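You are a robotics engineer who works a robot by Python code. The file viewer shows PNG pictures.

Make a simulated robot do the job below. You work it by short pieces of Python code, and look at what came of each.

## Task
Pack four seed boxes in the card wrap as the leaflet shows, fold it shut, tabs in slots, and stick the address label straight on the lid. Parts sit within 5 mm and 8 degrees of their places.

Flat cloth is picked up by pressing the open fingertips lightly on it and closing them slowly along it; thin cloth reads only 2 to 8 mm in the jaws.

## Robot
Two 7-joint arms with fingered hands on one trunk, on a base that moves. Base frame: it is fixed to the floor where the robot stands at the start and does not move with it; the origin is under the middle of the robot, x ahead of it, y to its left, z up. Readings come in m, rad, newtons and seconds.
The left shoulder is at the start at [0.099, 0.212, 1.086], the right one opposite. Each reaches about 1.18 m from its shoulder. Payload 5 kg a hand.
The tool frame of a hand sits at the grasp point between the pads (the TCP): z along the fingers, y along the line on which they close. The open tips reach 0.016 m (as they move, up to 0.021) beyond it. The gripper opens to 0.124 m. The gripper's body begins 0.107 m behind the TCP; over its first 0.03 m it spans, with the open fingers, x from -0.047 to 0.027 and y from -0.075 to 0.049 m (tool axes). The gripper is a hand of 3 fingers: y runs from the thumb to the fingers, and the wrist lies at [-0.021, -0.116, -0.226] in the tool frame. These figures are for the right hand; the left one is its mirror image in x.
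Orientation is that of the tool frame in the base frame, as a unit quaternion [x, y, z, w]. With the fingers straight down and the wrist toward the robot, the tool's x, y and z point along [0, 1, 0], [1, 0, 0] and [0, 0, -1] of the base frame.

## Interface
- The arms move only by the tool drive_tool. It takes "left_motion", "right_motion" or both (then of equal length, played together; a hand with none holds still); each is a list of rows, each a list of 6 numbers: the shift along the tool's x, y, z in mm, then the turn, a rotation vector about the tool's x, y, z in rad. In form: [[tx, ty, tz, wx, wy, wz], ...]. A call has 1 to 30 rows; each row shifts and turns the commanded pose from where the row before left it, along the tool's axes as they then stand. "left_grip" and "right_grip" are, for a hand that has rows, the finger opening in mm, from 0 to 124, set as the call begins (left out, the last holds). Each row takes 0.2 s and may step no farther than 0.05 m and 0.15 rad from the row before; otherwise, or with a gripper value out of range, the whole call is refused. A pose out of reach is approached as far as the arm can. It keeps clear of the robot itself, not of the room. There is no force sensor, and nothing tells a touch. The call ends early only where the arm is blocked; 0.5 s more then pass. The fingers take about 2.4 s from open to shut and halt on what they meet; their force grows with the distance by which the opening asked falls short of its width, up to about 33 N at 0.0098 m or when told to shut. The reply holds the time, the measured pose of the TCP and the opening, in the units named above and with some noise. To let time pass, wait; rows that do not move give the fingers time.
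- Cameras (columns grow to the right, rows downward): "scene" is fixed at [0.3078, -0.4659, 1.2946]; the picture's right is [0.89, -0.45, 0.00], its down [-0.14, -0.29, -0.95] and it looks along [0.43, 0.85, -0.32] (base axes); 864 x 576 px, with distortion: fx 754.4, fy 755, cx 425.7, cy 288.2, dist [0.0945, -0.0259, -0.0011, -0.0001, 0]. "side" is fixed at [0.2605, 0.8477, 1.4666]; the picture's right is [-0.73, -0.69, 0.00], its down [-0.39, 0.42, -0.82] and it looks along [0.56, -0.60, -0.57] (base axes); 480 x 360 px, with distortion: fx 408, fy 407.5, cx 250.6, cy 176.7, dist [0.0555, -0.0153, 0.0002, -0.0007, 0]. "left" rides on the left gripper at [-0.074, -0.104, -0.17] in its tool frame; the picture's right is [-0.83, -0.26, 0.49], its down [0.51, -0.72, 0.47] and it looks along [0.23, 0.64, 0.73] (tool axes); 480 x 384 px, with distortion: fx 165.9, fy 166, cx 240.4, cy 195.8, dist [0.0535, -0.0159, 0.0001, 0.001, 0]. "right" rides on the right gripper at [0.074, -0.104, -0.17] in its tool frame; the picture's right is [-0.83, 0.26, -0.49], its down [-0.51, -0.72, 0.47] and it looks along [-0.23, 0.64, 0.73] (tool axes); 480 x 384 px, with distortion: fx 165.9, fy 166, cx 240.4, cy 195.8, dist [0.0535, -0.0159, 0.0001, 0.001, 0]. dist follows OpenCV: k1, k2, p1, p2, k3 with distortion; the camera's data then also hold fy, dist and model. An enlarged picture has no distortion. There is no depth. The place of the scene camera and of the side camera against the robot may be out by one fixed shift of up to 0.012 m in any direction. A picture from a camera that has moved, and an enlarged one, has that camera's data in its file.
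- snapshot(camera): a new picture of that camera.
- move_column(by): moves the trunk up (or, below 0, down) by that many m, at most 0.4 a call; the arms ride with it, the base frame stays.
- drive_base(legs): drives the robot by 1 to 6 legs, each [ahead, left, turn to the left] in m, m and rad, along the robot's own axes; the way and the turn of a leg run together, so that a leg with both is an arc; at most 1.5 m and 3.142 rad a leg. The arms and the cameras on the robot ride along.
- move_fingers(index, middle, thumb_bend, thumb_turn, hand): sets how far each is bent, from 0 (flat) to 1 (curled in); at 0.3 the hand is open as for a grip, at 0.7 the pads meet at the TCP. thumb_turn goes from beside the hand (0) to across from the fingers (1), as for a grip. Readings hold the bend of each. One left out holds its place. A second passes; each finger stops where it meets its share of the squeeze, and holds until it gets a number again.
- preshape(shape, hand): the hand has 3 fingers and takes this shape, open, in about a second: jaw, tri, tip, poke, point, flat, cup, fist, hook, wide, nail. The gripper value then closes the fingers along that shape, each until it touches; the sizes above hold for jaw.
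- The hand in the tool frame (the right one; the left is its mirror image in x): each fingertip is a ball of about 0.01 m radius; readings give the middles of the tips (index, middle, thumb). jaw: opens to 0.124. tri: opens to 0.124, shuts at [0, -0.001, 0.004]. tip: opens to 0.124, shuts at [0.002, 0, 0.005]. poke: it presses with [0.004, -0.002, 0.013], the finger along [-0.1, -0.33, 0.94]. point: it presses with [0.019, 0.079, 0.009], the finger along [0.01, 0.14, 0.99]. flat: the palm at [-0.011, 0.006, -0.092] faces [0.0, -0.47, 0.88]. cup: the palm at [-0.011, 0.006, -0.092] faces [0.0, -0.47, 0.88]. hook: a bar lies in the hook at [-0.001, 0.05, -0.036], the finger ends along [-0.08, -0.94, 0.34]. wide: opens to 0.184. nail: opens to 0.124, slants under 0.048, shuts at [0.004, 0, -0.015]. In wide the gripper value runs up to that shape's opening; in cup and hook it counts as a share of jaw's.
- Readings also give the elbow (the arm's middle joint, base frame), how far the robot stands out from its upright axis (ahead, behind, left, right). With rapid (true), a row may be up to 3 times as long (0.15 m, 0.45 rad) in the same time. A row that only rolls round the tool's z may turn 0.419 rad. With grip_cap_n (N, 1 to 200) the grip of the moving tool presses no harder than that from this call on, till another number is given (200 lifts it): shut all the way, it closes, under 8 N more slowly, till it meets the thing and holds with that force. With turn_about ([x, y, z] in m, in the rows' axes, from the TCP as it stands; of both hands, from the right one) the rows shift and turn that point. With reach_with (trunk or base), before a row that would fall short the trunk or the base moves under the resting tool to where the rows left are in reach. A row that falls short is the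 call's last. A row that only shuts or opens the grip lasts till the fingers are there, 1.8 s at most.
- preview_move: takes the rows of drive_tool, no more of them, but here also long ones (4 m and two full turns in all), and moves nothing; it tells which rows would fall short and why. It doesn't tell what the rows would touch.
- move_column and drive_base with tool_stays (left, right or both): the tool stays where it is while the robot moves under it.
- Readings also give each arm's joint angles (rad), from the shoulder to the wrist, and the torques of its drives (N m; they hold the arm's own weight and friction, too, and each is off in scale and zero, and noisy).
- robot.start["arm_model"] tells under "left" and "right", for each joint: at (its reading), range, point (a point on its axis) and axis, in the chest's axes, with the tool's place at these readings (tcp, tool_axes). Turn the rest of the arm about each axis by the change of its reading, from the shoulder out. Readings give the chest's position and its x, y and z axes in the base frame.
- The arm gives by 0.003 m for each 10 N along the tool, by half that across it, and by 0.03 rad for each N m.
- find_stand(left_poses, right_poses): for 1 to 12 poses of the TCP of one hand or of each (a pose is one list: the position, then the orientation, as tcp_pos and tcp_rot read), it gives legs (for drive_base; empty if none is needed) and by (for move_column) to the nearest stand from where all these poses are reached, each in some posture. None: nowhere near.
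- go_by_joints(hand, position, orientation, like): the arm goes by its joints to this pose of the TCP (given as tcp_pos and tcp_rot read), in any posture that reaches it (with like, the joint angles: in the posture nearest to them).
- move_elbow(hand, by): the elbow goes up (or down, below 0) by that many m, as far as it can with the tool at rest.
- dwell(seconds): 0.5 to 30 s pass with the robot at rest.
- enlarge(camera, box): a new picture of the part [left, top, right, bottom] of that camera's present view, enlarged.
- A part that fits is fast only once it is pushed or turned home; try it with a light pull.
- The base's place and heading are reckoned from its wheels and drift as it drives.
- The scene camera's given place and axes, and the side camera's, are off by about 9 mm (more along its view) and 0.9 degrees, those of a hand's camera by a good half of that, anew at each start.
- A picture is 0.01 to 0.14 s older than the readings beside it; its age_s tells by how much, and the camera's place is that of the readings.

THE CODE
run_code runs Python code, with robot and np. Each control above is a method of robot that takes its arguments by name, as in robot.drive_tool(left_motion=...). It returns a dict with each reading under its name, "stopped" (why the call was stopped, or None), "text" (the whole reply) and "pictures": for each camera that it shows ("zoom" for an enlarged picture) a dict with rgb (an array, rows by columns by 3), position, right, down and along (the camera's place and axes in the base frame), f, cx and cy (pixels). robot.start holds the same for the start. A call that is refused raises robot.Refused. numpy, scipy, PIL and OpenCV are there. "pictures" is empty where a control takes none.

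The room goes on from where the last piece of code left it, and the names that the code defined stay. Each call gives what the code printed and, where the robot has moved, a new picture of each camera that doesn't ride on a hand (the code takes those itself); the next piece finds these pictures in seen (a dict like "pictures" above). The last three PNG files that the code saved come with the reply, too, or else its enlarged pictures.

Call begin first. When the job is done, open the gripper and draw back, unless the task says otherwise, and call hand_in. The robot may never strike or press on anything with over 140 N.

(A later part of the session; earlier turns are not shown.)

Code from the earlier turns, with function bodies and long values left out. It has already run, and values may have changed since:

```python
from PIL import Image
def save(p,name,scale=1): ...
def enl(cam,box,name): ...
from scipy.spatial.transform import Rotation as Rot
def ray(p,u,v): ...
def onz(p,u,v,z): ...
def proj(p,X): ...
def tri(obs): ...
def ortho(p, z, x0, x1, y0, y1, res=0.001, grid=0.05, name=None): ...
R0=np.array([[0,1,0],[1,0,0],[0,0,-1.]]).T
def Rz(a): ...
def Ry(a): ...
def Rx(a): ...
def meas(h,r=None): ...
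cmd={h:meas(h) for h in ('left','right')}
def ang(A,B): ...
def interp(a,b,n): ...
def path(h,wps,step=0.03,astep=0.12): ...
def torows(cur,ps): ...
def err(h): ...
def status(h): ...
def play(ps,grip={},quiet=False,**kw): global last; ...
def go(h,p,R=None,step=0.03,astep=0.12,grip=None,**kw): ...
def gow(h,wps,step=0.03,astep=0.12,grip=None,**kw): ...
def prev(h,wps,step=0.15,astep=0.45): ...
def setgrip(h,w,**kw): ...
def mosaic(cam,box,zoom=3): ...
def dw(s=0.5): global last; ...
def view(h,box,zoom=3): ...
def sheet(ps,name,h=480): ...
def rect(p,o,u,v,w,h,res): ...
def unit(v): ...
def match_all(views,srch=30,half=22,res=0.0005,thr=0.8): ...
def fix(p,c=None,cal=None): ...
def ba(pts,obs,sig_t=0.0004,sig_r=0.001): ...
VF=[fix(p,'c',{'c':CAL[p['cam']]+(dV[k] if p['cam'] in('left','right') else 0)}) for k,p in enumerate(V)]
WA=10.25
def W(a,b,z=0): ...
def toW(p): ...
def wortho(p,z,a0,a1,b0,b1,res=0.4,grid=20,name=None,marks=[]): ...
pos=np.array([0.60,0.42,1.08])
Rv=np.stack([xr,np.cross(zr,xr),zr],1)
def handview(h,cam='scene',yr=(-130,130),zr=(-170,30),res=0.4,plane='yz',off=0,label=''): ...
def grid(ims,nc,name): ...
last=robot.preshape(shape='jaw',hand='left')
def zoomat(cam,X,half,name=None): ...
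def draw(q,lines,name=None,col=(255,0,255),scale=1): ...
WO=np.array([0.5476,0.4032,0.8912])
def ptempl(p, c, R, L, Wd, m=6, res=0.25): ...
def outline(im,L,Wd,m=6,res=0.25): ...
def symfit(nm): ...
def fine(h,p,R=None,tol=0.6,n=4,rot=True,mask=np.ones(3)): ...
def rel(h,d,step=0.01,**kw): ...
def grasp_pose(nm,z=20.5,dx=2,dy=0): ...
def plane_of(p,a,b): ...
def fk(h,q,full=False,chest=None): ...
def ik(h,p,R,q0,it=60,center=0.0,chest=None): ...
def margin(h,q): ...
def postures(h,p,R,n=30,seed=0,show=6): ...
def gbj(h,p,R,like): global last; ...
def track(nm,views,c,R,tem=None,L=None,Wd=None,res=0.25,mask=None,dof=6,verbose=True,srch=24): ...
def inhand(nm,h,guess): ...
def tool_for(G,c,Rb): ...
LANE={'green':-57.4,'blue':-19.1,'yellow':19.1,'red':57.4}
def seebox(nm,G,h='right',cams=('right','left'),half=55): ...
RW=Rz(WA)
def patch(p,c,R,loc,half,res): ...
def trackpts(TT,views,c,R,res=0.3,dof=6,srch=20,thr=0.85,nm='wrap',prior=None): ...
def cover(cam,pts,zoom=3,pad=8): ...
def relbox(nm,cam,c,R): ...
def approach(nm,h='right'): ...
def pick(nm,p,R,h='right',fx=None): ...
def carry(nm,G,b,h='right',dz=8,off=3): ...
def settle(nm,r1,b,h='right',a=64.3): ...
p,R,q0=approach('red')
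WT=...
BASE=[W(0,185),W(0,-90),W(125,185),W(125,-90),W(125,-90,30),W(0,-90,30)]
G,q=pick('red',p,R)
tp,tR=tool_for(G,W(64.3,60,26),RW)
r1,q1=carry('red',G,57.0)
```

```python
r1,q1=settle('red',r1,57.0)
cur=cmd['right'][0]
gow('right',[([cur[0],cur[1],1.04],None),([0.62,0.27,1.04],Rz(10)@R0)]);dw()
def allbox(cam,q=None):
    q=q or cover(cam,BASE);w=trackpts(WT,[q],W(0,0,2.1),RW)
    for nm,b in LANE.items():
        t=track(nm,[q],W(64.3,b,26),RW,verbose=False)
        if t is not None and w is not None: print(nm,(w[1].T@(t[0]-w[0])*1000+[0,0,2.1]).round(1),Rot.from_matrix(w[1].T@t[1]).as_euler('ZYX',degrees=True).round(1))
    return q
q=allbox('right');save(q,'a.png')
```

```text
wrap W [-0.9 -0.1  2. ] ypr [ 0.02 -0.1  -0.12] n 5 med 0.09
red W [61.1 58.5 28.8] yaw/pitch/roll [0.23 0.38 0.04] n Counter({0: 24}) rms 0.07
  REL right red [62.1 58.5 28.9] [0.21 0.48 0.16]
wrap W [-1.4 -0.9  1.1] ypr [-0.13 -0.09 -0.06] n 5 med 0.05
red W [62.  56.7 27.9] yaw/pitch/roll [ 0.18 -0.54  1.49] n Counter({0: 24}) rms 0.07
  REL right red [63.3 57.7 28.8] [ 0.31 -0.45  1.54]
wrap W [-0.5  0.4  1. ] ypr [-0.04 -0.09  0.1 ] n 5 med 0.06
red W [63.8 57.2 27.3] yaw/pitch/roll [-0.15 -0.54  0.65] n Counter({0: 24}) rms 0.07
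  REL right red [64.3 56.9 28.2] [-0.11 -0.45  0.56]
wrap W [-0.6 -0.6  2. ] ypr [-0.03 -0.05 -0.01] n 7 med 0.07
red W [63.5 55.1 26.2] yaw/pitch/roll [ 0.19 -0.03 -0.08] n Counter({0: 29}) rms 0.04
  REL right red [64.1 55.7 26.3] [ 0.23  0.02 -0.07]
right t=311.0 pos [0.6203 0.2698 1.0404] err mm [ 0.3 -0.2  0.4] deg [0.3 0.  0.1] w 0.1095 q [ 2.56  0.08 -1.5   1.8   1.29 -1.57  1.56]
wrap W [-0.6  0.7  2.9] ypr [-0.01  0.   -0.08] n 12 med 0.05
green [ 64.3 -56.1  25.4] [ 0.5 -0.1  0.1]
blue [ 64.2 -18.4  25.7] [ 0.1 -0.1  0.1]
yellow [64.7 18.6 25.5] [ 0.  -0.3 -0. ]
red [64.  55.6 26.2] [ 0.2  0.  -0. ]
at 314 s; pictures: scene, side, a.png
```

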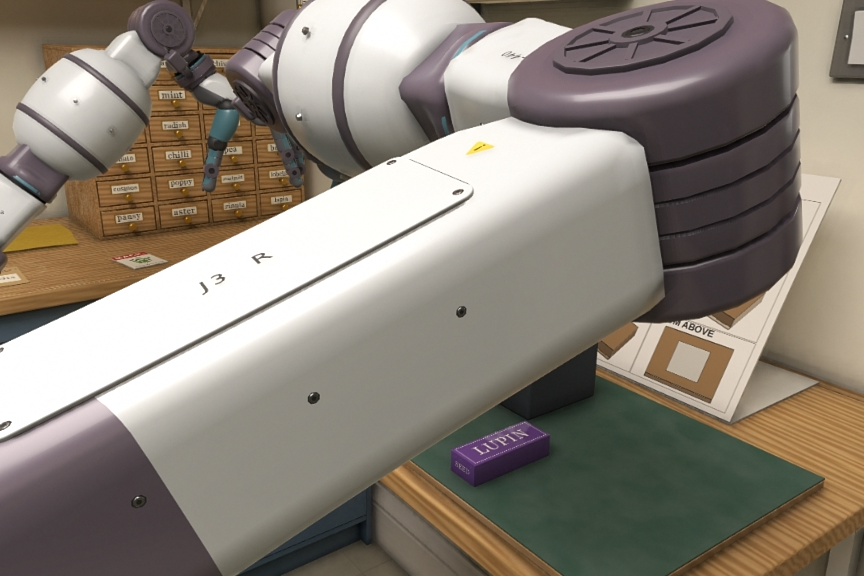

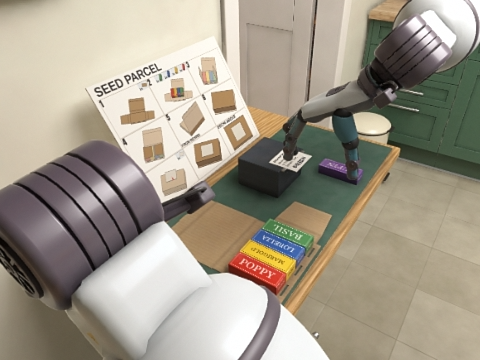

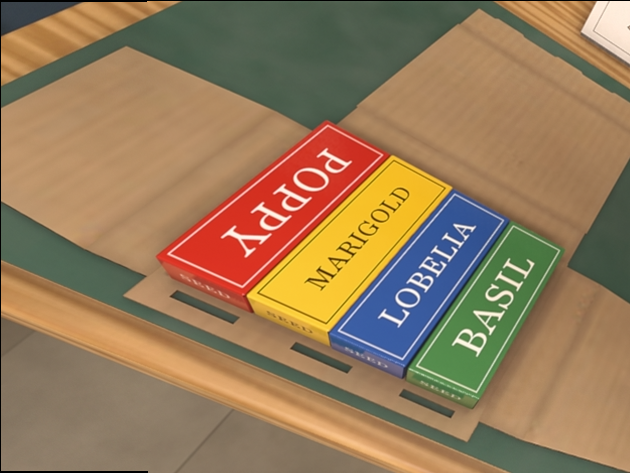

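```python
go('right',[0.66,-0.12,1.10],Rz(30)@R0)
last=robot.move_elbow(hand='right',by=-0.15);print(last['right_elbow'])
go('left',pos,Rv)
last=robot.preshape(shape='nail',hand='left')
setgrip('left',48,quiet=True);dw()
ims=[]
last=robot.move_fingers(index=1.0,middle=1.0,hand='left');dw()
ims.append(handview('left',yr=(-90,90),zr=(-110,20),res=0.3,label='nail48+curl'))
last=robot.move_fingers(index=0.0,middle=0.0,hand='left');dw()
ims.append(handview('left',yr=(-90,150),zr=(-140,20),res=0.4,label='nail48+flat'))
last=robot.move_fingers(index=0.8,middle=0.8,thumb_turn=0.0,thumb_bend=0.3,hand='left');dw()
ims.append(handview('left',yr=(-90,90),zr=(-110,20),res=0.3,label='fingers .8 thumb aside'))
last=robot.move_fingers(index=1.0,middle=1.0,thumb_turn=1.0,thumb_bend=0.5,hand='left');dw()
ims.append(handview('left',yr=(-90,90),zr=(-110,20),res=0.3,label='thumb .5'))
grid(ims,2,'a.png')
```

```text
right t=319.7 pos [ 0.6592 -0.1196  1.0973] err mm [-0.8  0.4 -2.7] deg [-0.1 -0.1  0.2] w 0.1095 q [ 2.47  0.94 -1.34  2.09  1.54 -1.37  0.67]
[0.4665, -0.5148, 1.0309]
left t=325.2 pos [0.6007 0.419  1.0805] err mm [ 0.7 -1.   0.5] deg [0.1 0.1 0.1] w 0.1165 q [ 1.33  1.21  0.02  2.02  1.61 -1.7   0.33]
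nail48+curl 0.0291 [[-0.0071, -0.016, -0.0544], [0.0141, -0.0091, -0.0702], [-0.0019, -0.0345, -0.016]] [0.93, 1.0, 0.44, 1.0]
nail48+flat 0.0555 [[-0.0112, 0.0353, -0.0067], [0.0143, 0.0272, -0.0139], [-0.0019, -0.0345, -0.016]] [0.6, 0.69, 0.44, 1.0]
fingers .8 thumb aside 0.0667 [[-0.0074, -0.0137, -0.0161], [0.0127, -0.0107, -0.0197], [-0.0628, -0.0736, -0.0102]] [0.8, 0.8, 0.29, 0.63]
thumb .5 0.0445 [[-0.0063, -0.0197, -0.0491], [0.0138, -0.0155, -0.0625], [-0.0008, -0.045, 0.0042]] [0.91, 0.97, 0.38, 1.0]
at 336 s; pictures: scene, side, a.png
```

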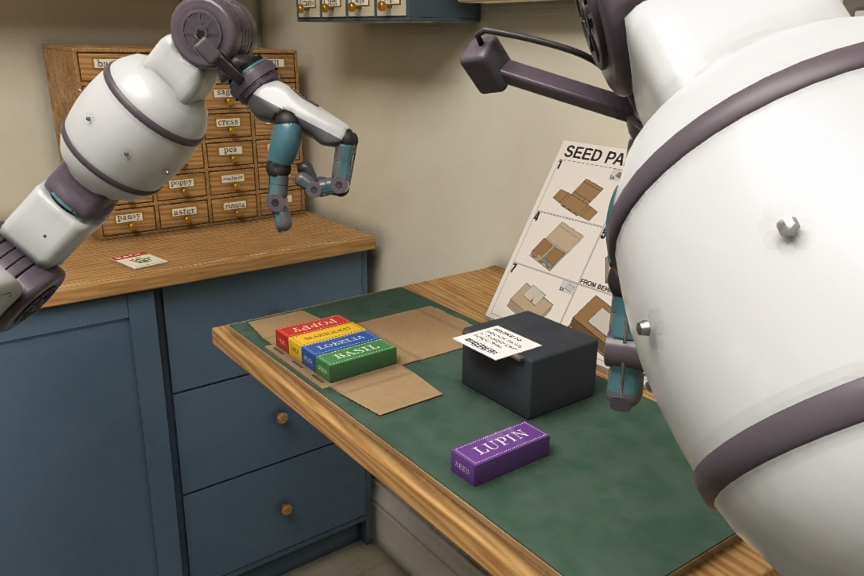

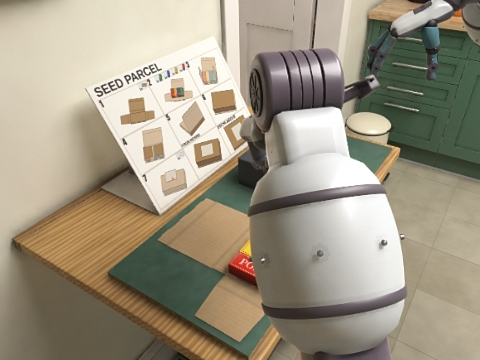

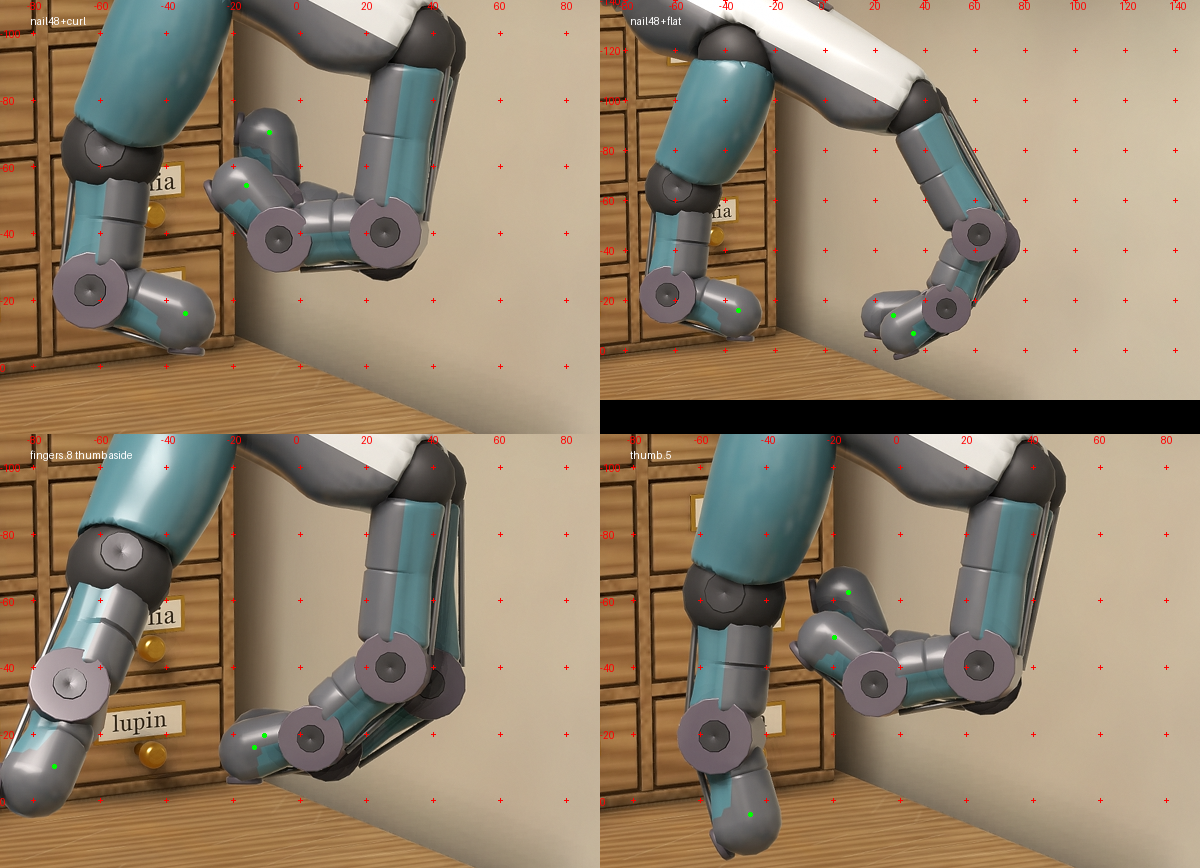

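```python
def thumbnail(h):
    global last
    last=robot.preshape(shape='nail',hand=h);dw(1.5)
    setgrip(h,48,quiet=True);dw(1)
    last=robot.move_fingers(index=1.0,middle=1.0,hand=h);dw(1.5)
    print(h,last[h+'_fingertips'],last[h+'_bend'])
thumbnail('left')
i1=handview('left',yr=(-80,-10),zr=(-40,10),res=0.1,label='thumb')
i1.save('a.png')
RL=Rz(WA-90)@R0
prev('left',[(W(64,160,130),RL),(W(64,155,-3),RL),(W(64,60,100),RL),(W(64,-20,40),RL)])
postures('left',W(64,155,0),RL);
```

```text
left [[-0.0092, -0.0069, -0.0699], [0.0142, -0.0086, -0.0701], [-0.0032, -0.0344, -0.0161]] [1.0, 1.0, 0.43, 0.98]
thumb 0.0454 [[-0.0092, -0.0069, -0.0699], [0.0142, -0.0086, -0.0701], [-0.0032, -0.0344, -0.0161]] [1.0, 1.0, 0.43, 0.98]
every row is in reach
left fingertips at the last pose, as now bent (base frame): [[0.604, 0.401, 1.001], [0.626, 0.407, 1.001], [0.604, 0.429, 0.947]]
[ 0.26  1.61  0.4   1.65  2.23 -1.43 -1.34] margin 0.58 elbow [0.14 0.69 1.11]
[ 0.17  1.6   0.49  1.65 -0.92  1.43  1.81] margin 0.57 elbow [0.14 0.69 1.1 ]
[ 1.75  1.55 -1.05  1.65 -0.95  1.46  1.83] margin 0.54 elbow [0.14 0.69 1.09]
[ 0.42  2.03 -0.2   1.65 -0.4   1.15  1.42] margin 0.53 elbow [0.18 0.64 1.28]
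[ 1.17  1.54 -0.45  1.65  2.17 -1.48 -1.3 ] margin 0.53 elbow [0.14 0.69 1.08]
[ 1.07  1.53 -0.34  1.65 -0.98  1.49  1.85] margin 0.52 elbow [0.14 0.69 1.07]
at 345 s; pictures: scene, side, a.png
```

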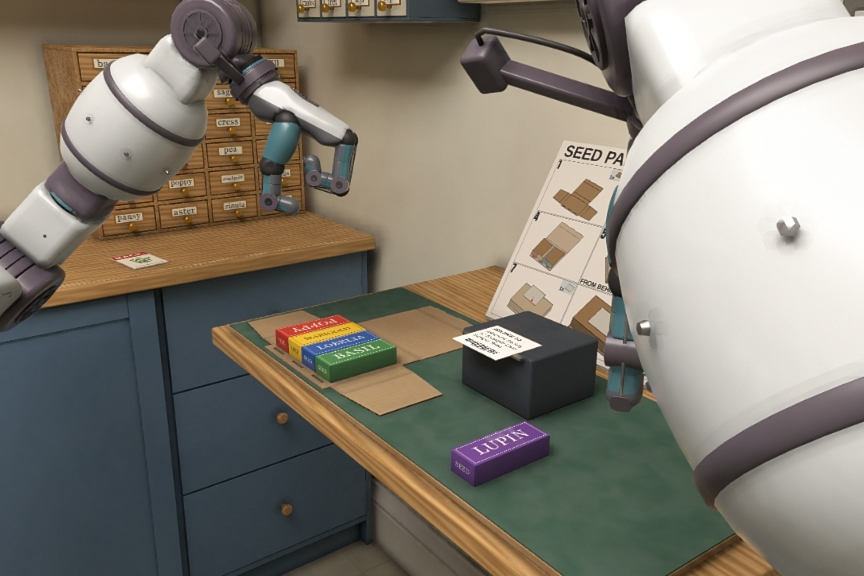

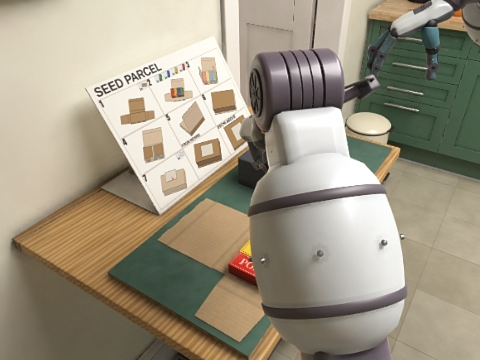

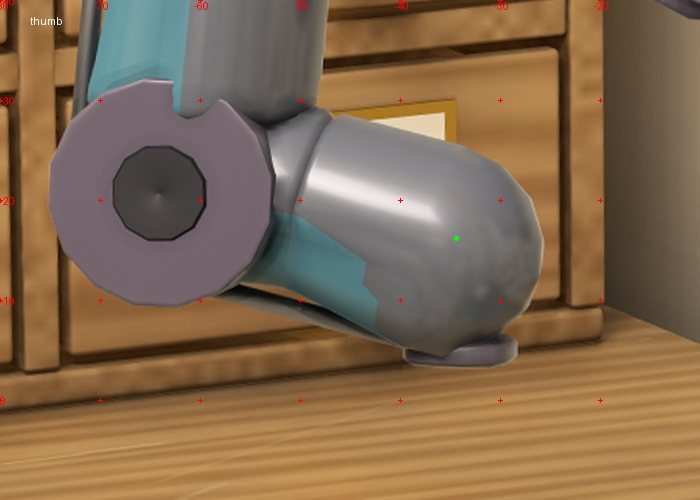

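```python
NL=np.array([-0.003,-0.0282,-0.0035])
def at(N,X,R): return (np.array(X)-R@N,R)
def where(h,N): m=meas(h);return toW(m[0]+m[1]@N).round(1)
gow('left',[at(NL,W(64,184,130),RL)],astep=0.1)
gow('left',[at(NL,W(64,184,6),RL)],step=0.015);dw()
print(where('left',NL),last['left_elbow'])
q=zoomat('scene',W(64,165,10),55,'a.png')
q=zoomat('left',W(64,175,0),45);save(q,'b.png',1.3)
```

```text
left t=347.3 pos [0.5859 0.5692 1.0175] err mm [ 0.1  0.8 -0.2] deg [-0.1 -0.1  0.1] w 0.0457 q [ 1.35  1.35 -0.2   1.58  2.04 -1.85 -1.06]
left t=349.6 pos [0.585  0.5678 0.8922] err mm [-0.8 -0.6 -1.5] deg [-0.2 -0.  -0. ] w 0.0458 q [ 0.94  1.48 -0.15  1.64  2.12 -1.55 -1.26]
[ 63.  183.6   4. ] [0.1471, 0.6866, 1.0458]
at 350 s; pictures: scene, side, a.png, b.png
```

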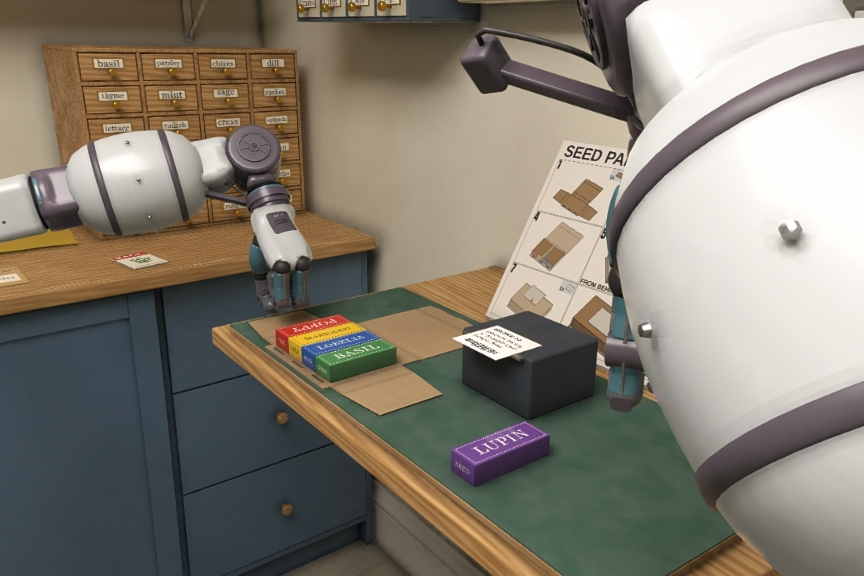

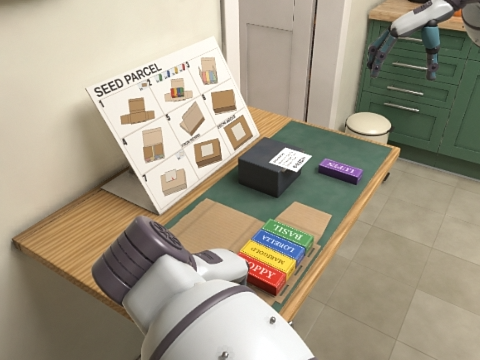

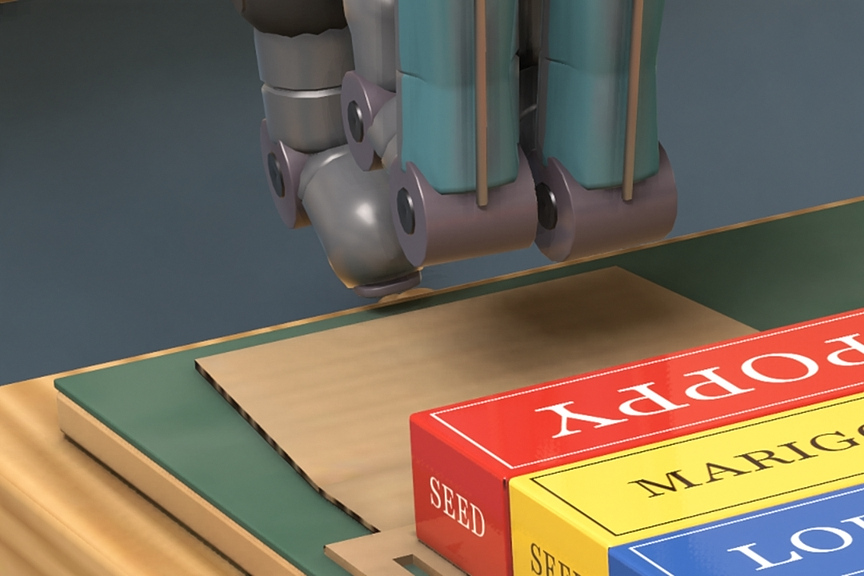

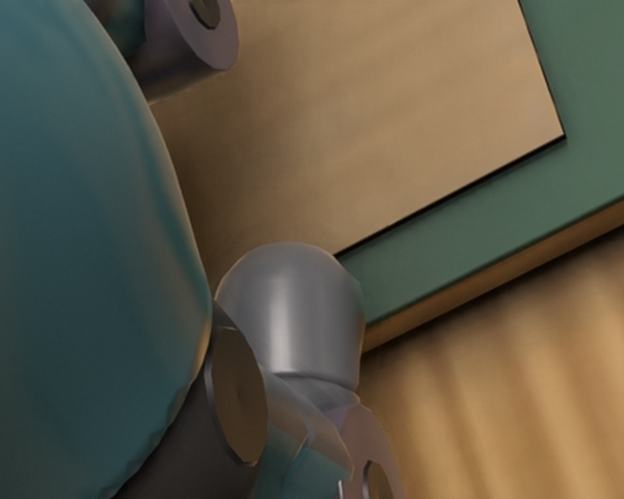

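```python
def wrel(h,d,step=0.003,quiet=True,wait=0.5):
    rel(h,list(RW@np.array(d,float)),step=step,quiet=quiet)
    if wait: dw(wait)
def rep(h,N,k=2):
    print('cmd',toW(cmd[h][0]+cmd[h][1]@N).round(1),'meas',where(h,N),'tip',(np.array(last[h+'_fingertips'][k])*1000).round(1),'tq',np.array(last[h+'_joint torques']).round(1))
wrel('left',[0,-2,0]);rep('left',NL)
ims=[]
for i in range(5):
    wrel('left',[0,0,-1.3]);rep('left',NL)
    if i>=2: ims.append(Image.fromarray(zoomat('scene',W(64,175,3),24)['rgb']).resize((432,288),Image.LANCZOS))
grid(ims,3,'a.png')
```

```text
cmd [ 64. 182.   6.] meas [ 64.9 182.    3.3] tip [ -3.2 -34.4 -16.1] tq [21.6 38.2 20.6 -2.1  0.9  0.2 -0.6]
cmd [ 64.  182.    4.7] meas [ 64.2 182.1   2.7] tip [ -3.2 -34.4 -16.1] tq [22.2 37.5 20.3 -1.9  0.8  0.2 -0.6]
cmd [ 64.  182.    3.4] meas [ 64.4 182.5   1.6] tip [ -3.2 -34.4 -16.1] tq [22.4 38.6 20.2 -2.2  0.8  0.2 -0.5]
cmd [ 64.  182.    2.1] meas [ 62.7 182.3  -0.1] tip [ -3.2 -34.4 -16.1] tq [22.  38.2 20.6 -2.2  0.8  0.3 -0.5]
cmd [ 64.  182.    0.8] meas [ 63.3 181.8  -0.3] tip [ -3.2 -34.4 -16.1] tq [21.6 38.5 20.3 -1.8  0.9  0.3 -0.5]
cmd [ 64.  182.   -0.5] meas [ 63.1 182.8  -1.3] tip [ -3.7 -35.  -17.6] tq [21.6 36.6 19.1 -1.7  0.7  0.  -0.5]
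at 356 s; pictures: scene, side, a.png
```

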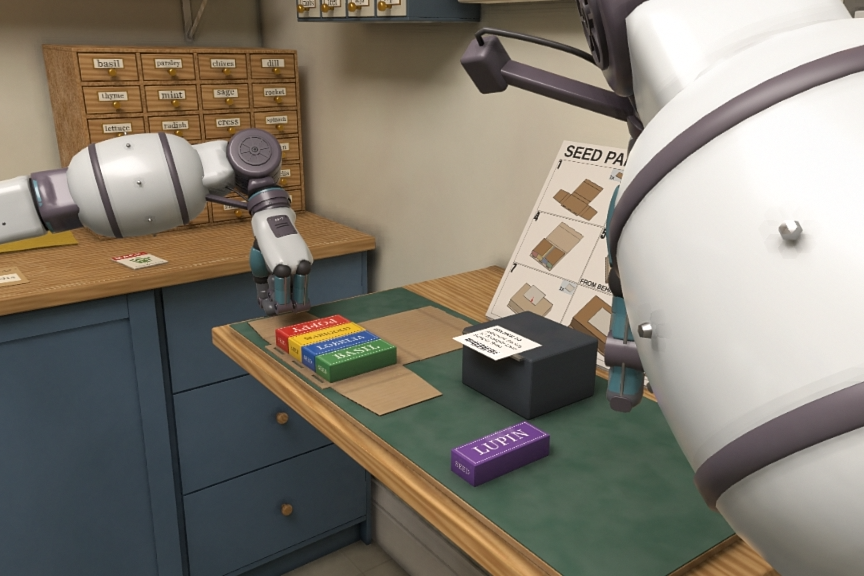

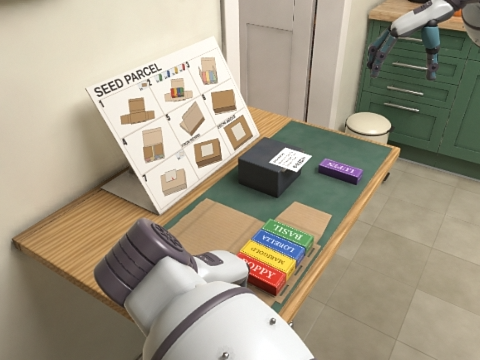

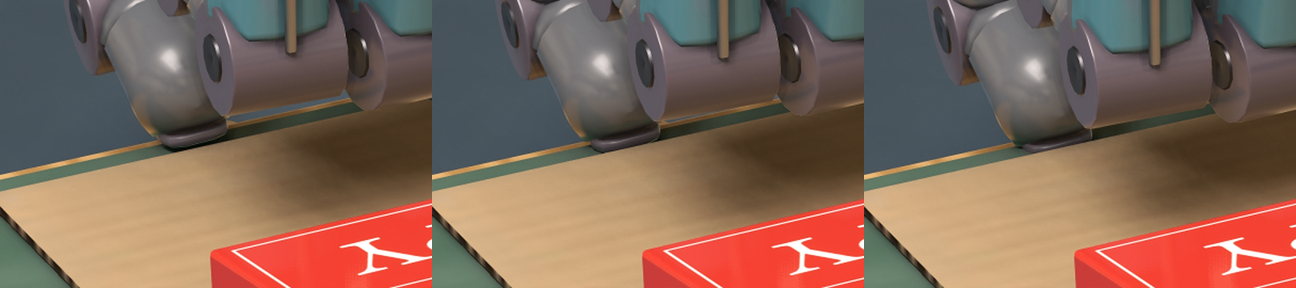

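```python
ims=[]
for i in range(4):
    wrel('left',[0,-2,0]);rep('left',NL)
    q=zoomat('scene',W(45,160,3),36);ims.append(draw(q,[[W(19,179,2)],[W(0,81,2)],[W(109,179,2)]],scale=0.6))
grid(ims,2,'a.png')
```

```text
cmd [ 64.  180.   -0.5] meas [ 62.8 180.1  -1.9] tip [ -3.2 -36.6 -17.3] tq [20.1 37.4 18.9 -1.5  1.   0.4 -0.6]
cmd [ 64.  178.   -0.5] meas [ 62.8 178.7  -1. ] tip [ -2.8 -36.  -15.7] tq [20.8 37.6 20.3 -1.8  1.   0.4 -0.5]
cmd [ 64.  176.   -0.5] meas [ 63.6 176.5  -1. ] tip [ -2.8 -36.  -15.7] tq [21.4 37.6 20.4 -1.7  1.   0.4 -0.5]
cmd [ 64.  174.   -0.5] meas [ 62.2 175.9  -1.4] tip [ -2.8 -36.  -15.7] tq [21.4 37.8 20.5 -1.5  1.   0.3 -0.6]
at 360 s; pictures: scene, side, a.png
```

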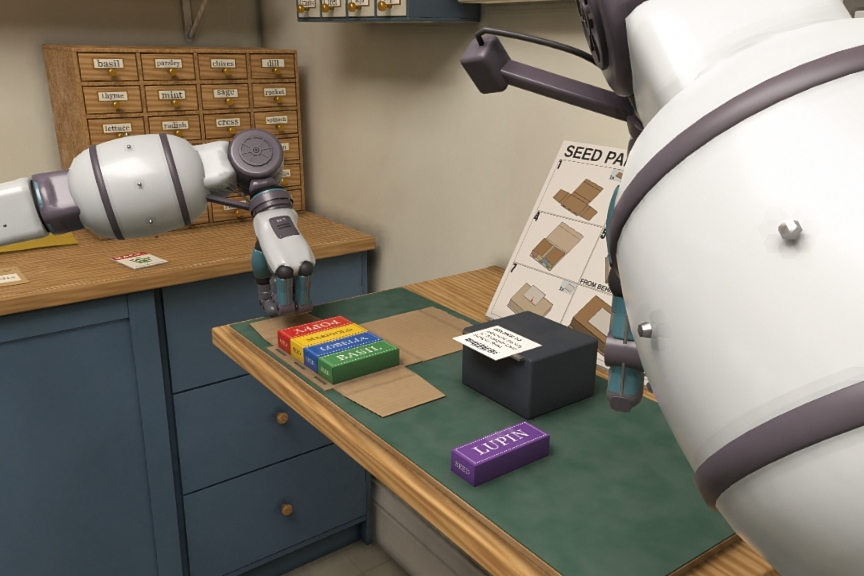

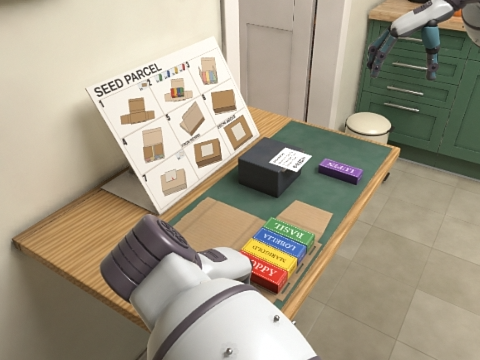

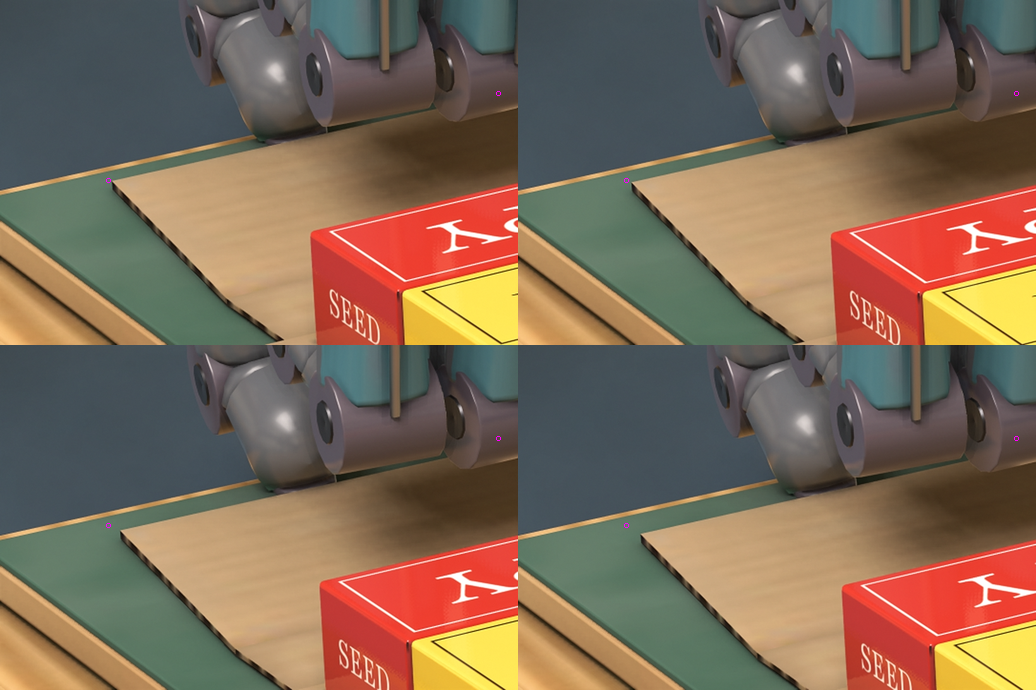

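```python
ims=[]
for d in ([0,-0.7,2.5],[0,-0.7,2.5],[0,-0.7,3],[0,-0.7,4]):
    wrel('left',d);rep('left',NL)
    q=zoomat('scene',W(45,160,3),36);ims.append(draw(q,[[W(19,179,2)]],scale=0.6))
grid(ims,2,'a.png')
```

```text
cmd [ 64.  173.3   2. ] meas [ 62.9 172.7   0.6] tip [ -2.8 -36.  -15.7] tq [21.6 38.  20.2 -1.5  0.9  0.4 -0.5]
cmd [ 64.  172.6   4.5] meas [ 62.5 172.7   4.2] tip [ -2.8 -36.  -15.7] tq [22.5 37.  20.5 -1.8  1.   0.2 -0.5]
cmd [ 64.  171.9   7.5] meas [ 63.2 171.6   7.2] tip [ -2.6 -34.8 -15.8] tq [21.9 36.6 20.6 -1.5  0.9  0.3 -0.6]
cmd [ 64.  171.2  11.5] meas [ 63.3 170.8   9.6] tip [ -2.6 -34.8 -15.8] tq [22.3 36.7 20.4 -1.8  0.8  0.3 -0.6]
at 364 s; pictures: scene, side, a.png
```

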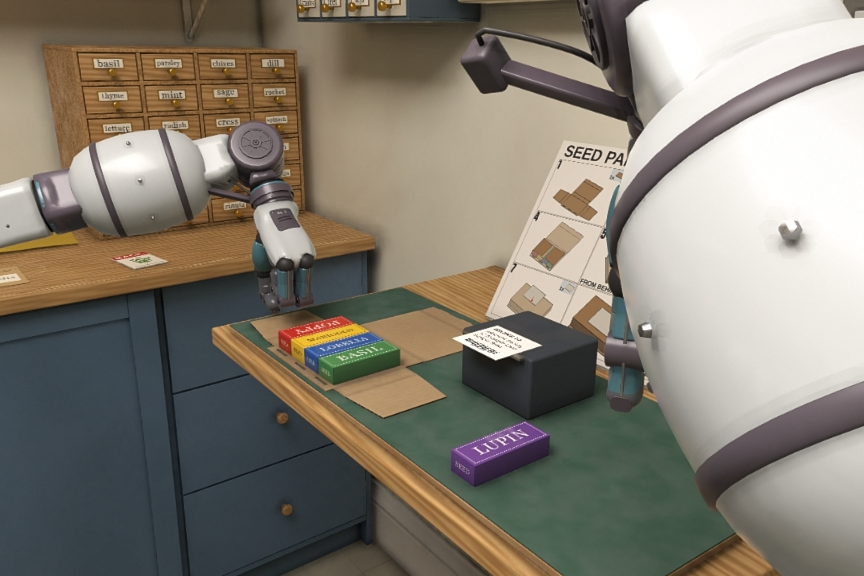

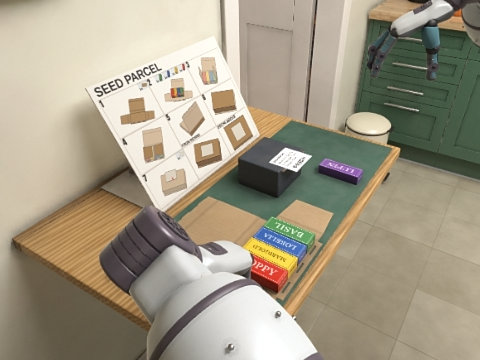

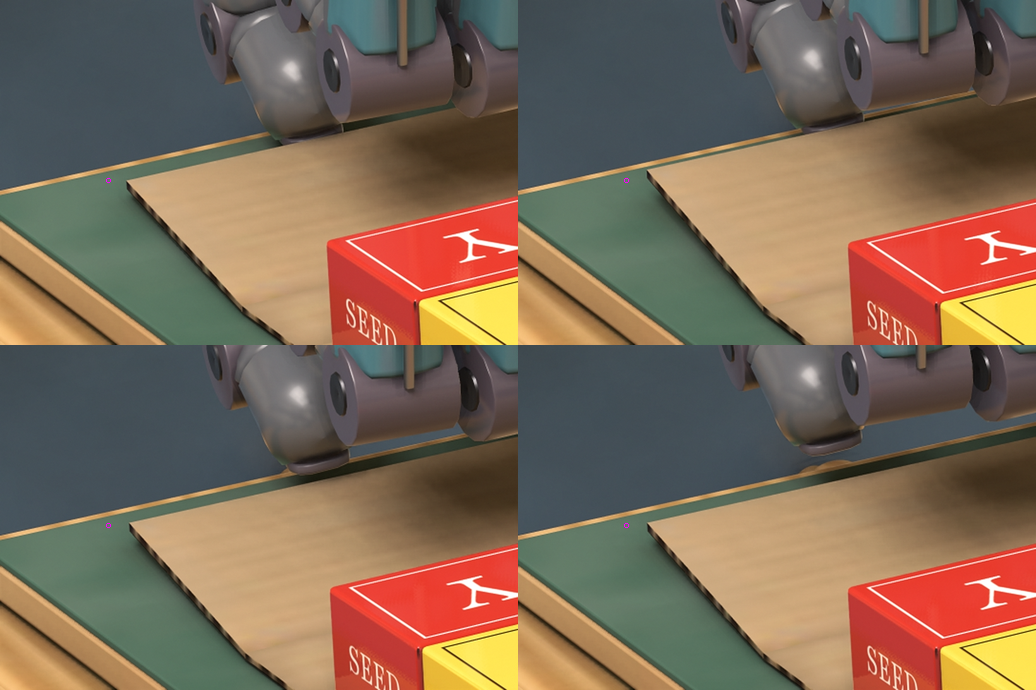

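```python
WO0=WO.copy();WA0=WA
def findwrap(cam='scene',update=True,zoom=4,q=None):
    global WO,WA,RW
    q=q or cover(cam,[W(-5,90),W(-5,-185),W(120,90,26),W(120,-185)],zoom)
    TT=[w for w in WT if w[0][0]<12]
    w=trackpts(TT,[q],W(0,0,2.1),RW,dof=3,srch=40,thr=0.7)
    if w is not None and update:
        WO=np.array([w[0][0],w[0][1],WO0[2]]);WA=np.degrees(np.arctan2(w[1][1,0],w[1][0,0]));RW=Rz(WA)
        print('wrap now',(Rz(WA0).T@(WO-WO0)*1000).round(1),round(WA-WA0,2))
    return q
q=findwrap()
for nm,b in LANE.items(): track(nm,[q],W(64.3,b,26),RW,dof=3)
q=zoomat('scene',W(19,150,3),30);draw(q,[[W(19,179,2)],[W(19,179,0)],[W(11,107,2)],[W(11,107,0)],[W(0,81,2)]],'a.png')
q=zoomat('left',W(30,175,0),45);draw(q,[[W(19,179,2)],[W(19,179,0)],[W(11,107,2)]],'b.png',scale=1.3)
```

```text
wrap W [ 0.1 -8.4  2.1] ypr [-0.12  0.    0.  ] n 10 med 0.09
wrap now [ 0.1 -8.4  0. ] -0.12
green W [ 64.3 -55.8  26. ] yaw/pitch/roll [0.49 0.   0.  ] n Counter({0: 30}) rms 0.02
blue W [ 64.3 -18.1  26. ] yaw/pitch/roll [-0.  0.  0.] n Counter({0: 20}) rms 0.03
yellow W [64.8 19.  26. ] yaw/pitch/roll [-0.05  0.    0.  ] n Counter({0: 13}) rms 0.03
red W [64.4 56.1 26. ] yaw/pitch/roll [0.1 0.  0. ] n Counter({0: 31}) rms 0.04
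at 364 s; pictures: a.png, b.png
```

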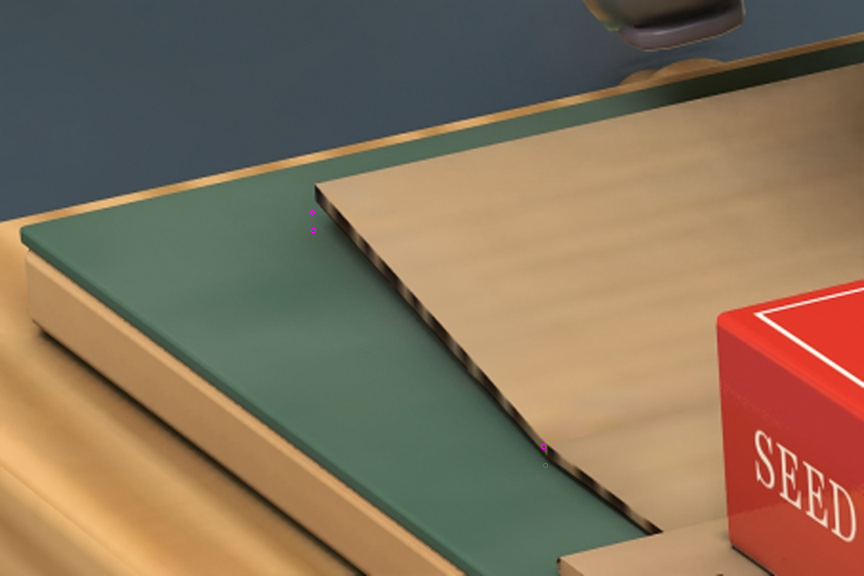

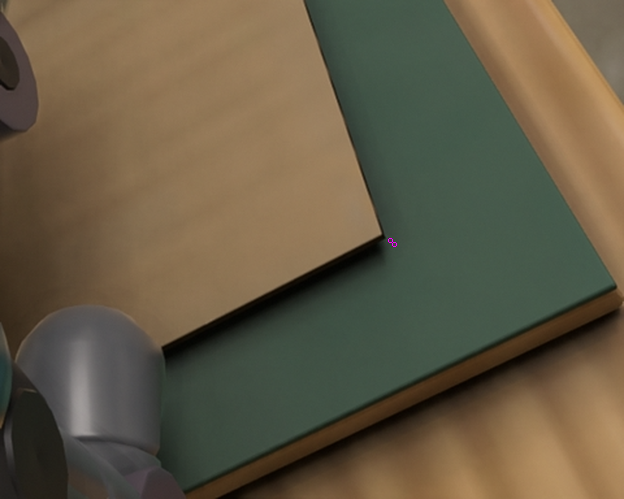

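```python
gow('left',[at(NL,W(64,184,10),RL),at(NL,W(64,184,1.2),RL)],step=0.003,quiet=True);dw();rep('left',NL)
ims=[]
def shot(X=None,half=40,sc=0.5): ims.append(draw(zoomat('scene',W(45,160,10) if X is None else X,half),[[W(19,179,2)],[W(0,81,2)]],scale=sc))
shot()
wrel('left',[0,-5,0],step=0.002);rep('left',NL);shot()
wrel('left',[0,-2.5,0],step=0.002);rep('left',NL);shot()
wrel('left',[0,-1.5,5],step=0.002);rep('left',NL);shot()
wrel('left',[0,-2,6],step=0.002);rep('left',NL);shot()
wrel('left',[0,-2.5,7],step=0.002);rep('left',NL);shot()
grid(ims,3,'a.png')
```

```text
cmd [ 64.  184.    1.2] meas [ 64.2 183.2   1. ] tip [ -2.6 -34.8 -15.8] tq [22.  38.1 20.  -1.4  0.8  0.3 -0.4]
cmd [ 64.  179.    1.2] meas [ 63.  177.6   0.9] tip [ -2.6 -34.8 -15.8] tq [22.8 36.7 20.2 -1.2  1.   0.3 -0.6]
cmd [ 64.  176.5   1.2] meas [ 64.1 175.4   0.2] tip [ -2.6 -34.8 -15.8] tq [22.  37.3 20.2 -1.   1.   0.4 -0.6]
cmd [ 64.  175.    6.2] meas [ 64.  175.    5.8] tip [ -2.6 -34.8 -15.8] tq [22.  36.5 20.3 -1.3  0.8  0.3 -0.5]
cmd [ 64.  173.   12.2] meas [ 64.6 172.3  11.4] tip [ -2.6 -34.8 -15.8] tq [22.2 36.7 20.3 -1.3  0.8  0.4 -0.5]
cmd [ 64.  170.5  19.2] meas [ 64.4 170.2  18.5] tip [ -2.6 -34.8 -15.8] tq [22.7 35.7 19.9 -1.6  0.8  0.4 -0.5]
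at 374 s; pictures: scene, side, a.png
```

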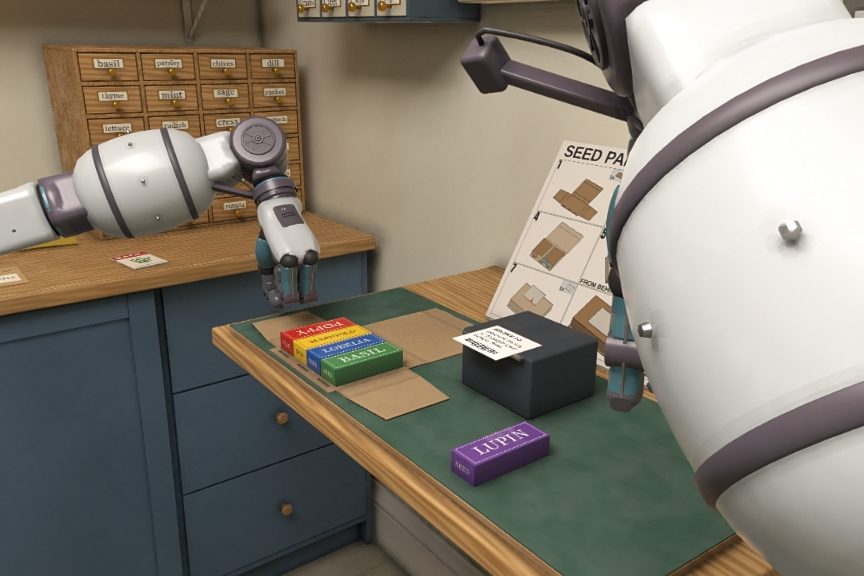

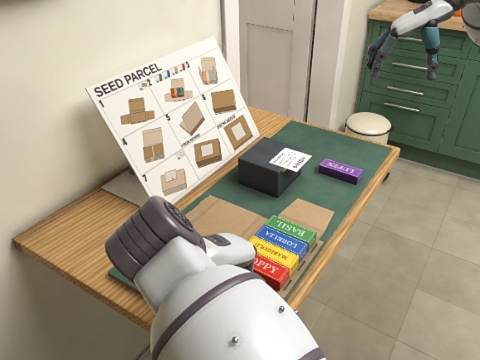

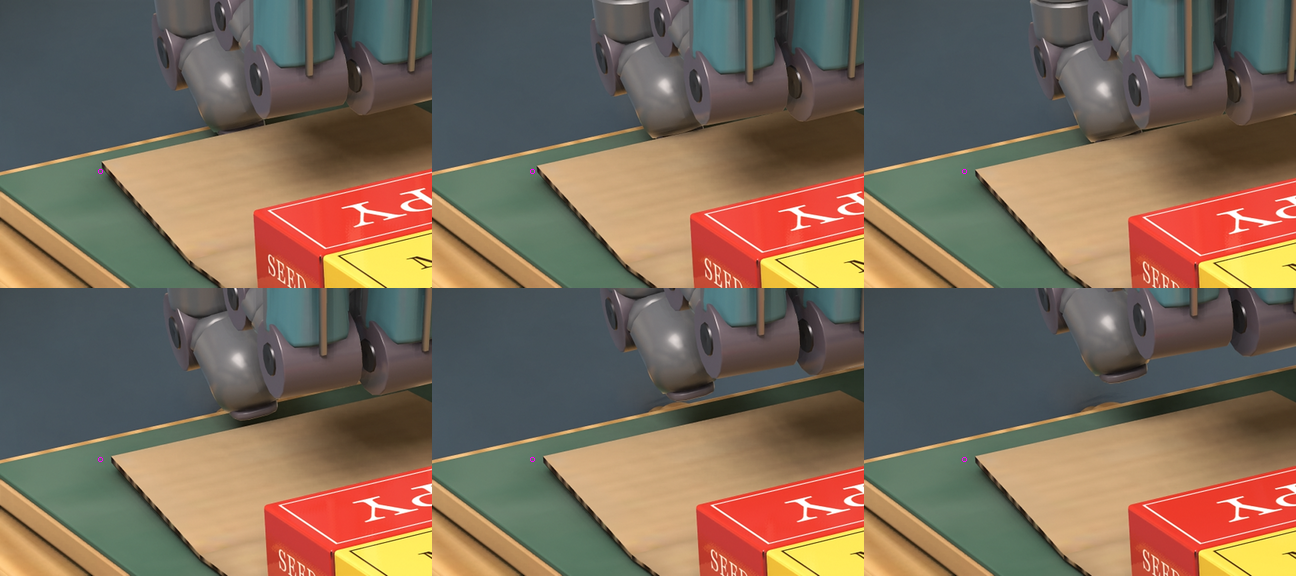

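```python
q=findwrap()
RL=Rz(WA-90)@R0;RR=Rz(WA+90)@R0;NR=NL*[-1,1,1]
gow('left',[at(NL,W(60,186,18),RL)],step=0.005,quiet=True)
thumbnail('right')
prev('right',[at(NR,W(60,-186,150),RR),at(NR,W(60,-186,0),RR),at(NR,W(60,-60,100),RR),at(NR,W(60,0,30),RR)])
gow('right',[at(NR,W(60,-186,150),RR)],astep=0.1)
gow('right',[at(NR,W(60,-186,8),RR)],step=0.015);dw();rep('right',NR)
q=zoomat('scene',W(60,-179,20),70,'a.png')
q=zoomat('scene',W(19,150,3),30);draw(q,[[W(19,179,2)],[W(19,179,0)],[W(11,107,2)],[W(11,107,0)],[W(0,81,2)]],'b.png',scale=0.5)
```

```text
wrap W [ 0.1 -5.9  2.1] ypr [0.01 0.   0.  ] n 10 med 0.11
wrap now [  0.2 -14.2   0. ] -0.11
right [[0.0091, 0.009, -0.0271], [-0.0123, -0.0088, -0.0692], [0.0034, -0.0346, -0.0176]] [0.78, 1.0, 0.44, 1.0]
every row is in reach
right fingertips at the last pose, as now bent (base frame): [[0.597, 0.435, 0.945], [0.621, 0.421, 0.987], [0.61, 0.393, 0.935]]
right t=386.8 pos [0.6398 0.2461 1.0367] err mm [-0.4  1.1 -1. ] deg [0.1 0.  0.2] w 0.0306 q [ 2.02  0.07 -0.94  1.57  1.57 -1.57 -0.31]
right t=389.3 pos [0.6391 0.2452 0.8958] err mm [-1.1  0.2  0.1] deg [0.1 0.  0.2] w 0.0434 q [ 1.83  0.13 -1.04  1.65  1.45 -1.45 -0.38]
cmd [  60. -186.    8.] meas [  59.  -185.6    8.1] tip [  1.9 -35.2 -17.6] tq [31.7 -3.8 23.9  3.5  1.2  0.3  0.2]
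at 390 s; pictures: scene, side, a.png, b.png
```

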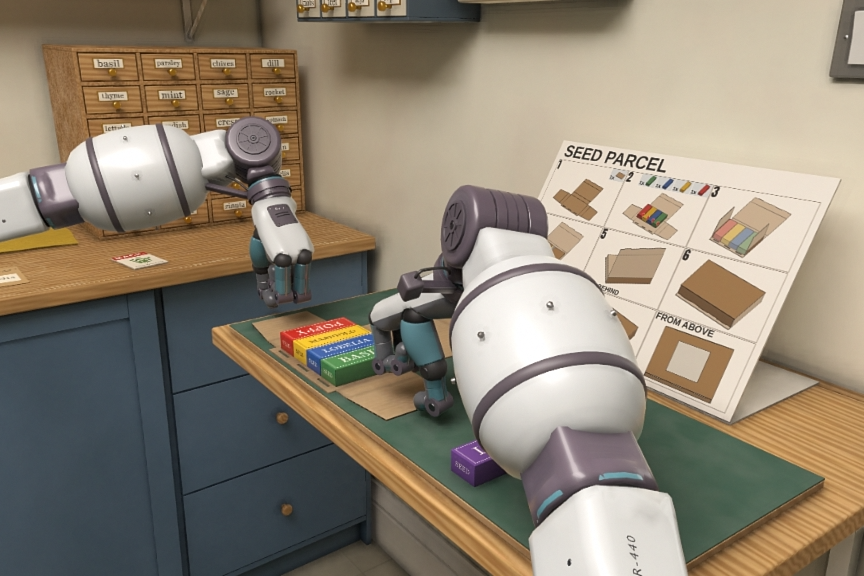

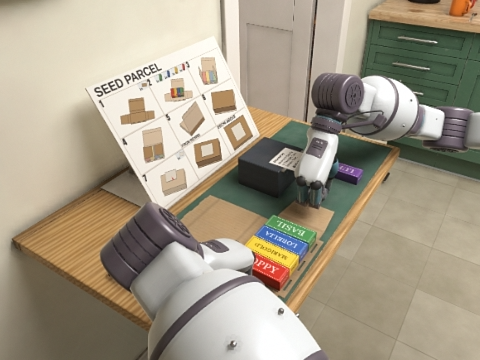

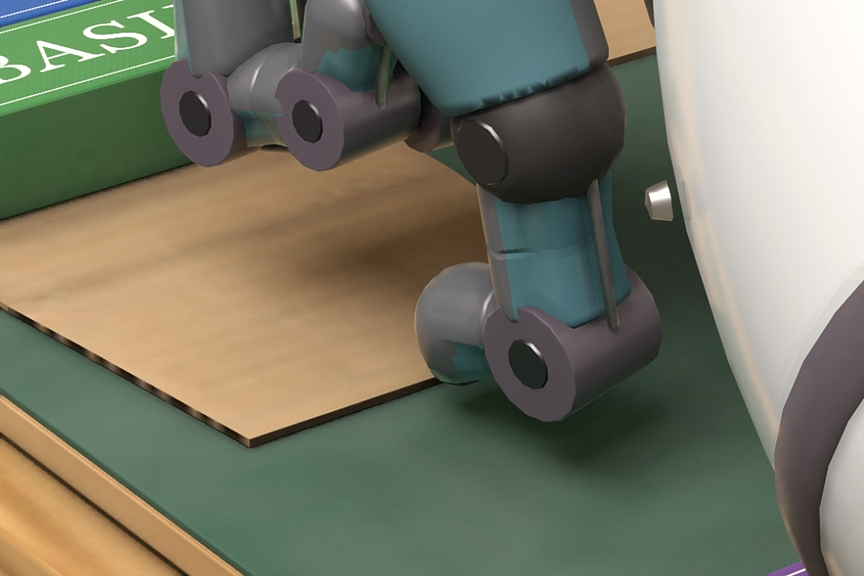

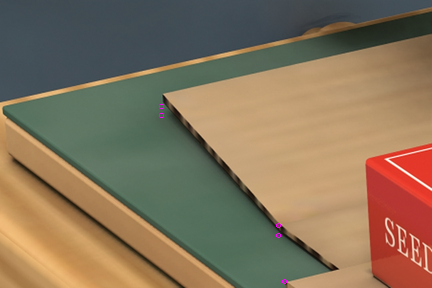

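```python
print(last['right_bend'],last['right_fingertips'])
gow('left',[at(NL,W(60,184,2.8),RL)],step=0.004,quiet=True);dw();rep('left',NL)
wrel('right',[0,2,-6]);rep('right',NR)
t0=np.array(last['right_fingertips'][2])
for i in range(6):
    wrel('right',[0,0,-1]);rep('right',NR)
    if np.abs(np.array(last['right_fingertips'][2])-t0).max()>0.0005: break
ims=[draw(zoomat('scene',W(45,-179,5),40),[],scale=0.5),draw(zoomat('scene',W(45,170,5),30),[],scale=0.5),draw(zoomat('side',W(60,-179,5),20),[],scale=0.8)]
grid(ims,3,'a.png')
```

```text
[1.0, 1.0, 0.43, 0.98] [[0.0092, -0.0077, -0.0707], [-0.0123, -0.0088, -0.0692], [0.0019, -0.0352, -0.0176]]
cmd [ 60.  184.    2.8] meas [ 58.6 185.4   0.7] tip [ -2.6 -34.8 -15.8] tq [22.1 38.3 20.5 -1.7  0.9  0.3 -0.5]
cmd [  60. -184.    2.] meas [  60.  -184.4    1.8] tip [  1.9 -35.2 -17.6] tq [32.1 -4.7 23.8  3.3  1.2  0.2  0.2]
cmd [  60. -184.    1.] meas [  60.2 -184.8    0.2] tip [  1.9 -35.2 -17.6] tq [31.8 -4.9 24.5  3.6  1.2  0.3  0.2]
cmd [  60. -184.    0.] meas [  59.8 -184.3   -0.7] tip [  1.9 -35.2 -17.6] tq [31.4 -4.4 24.1  2.6  1.2  0.4  0.1]
cmd [  60. -184.   -1.] meas [  60.2 -182.8   -0.5] tip [  1.9 -35.2 -17.6] tq [31.6 -4.  23.9  3.8  1.2  0.3  0.1]
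cmd [  60. -184.   -2.] meas [  62.1 -183.8   -1.8] tip [  1.9 -35.2 -17.6] tq [30.7 -4.6 23.8  2.8  1.1  0.3  0.2]
cmd [  60. -184.   -3.] meas [  60.  -183.5   -2.5] tip [  2.4 -33.5 -17.2] tq [30.8 -4.7 23.   2.8  1.2  0.   0.2]
at 398 s; pictures: scene, side, a.png
```

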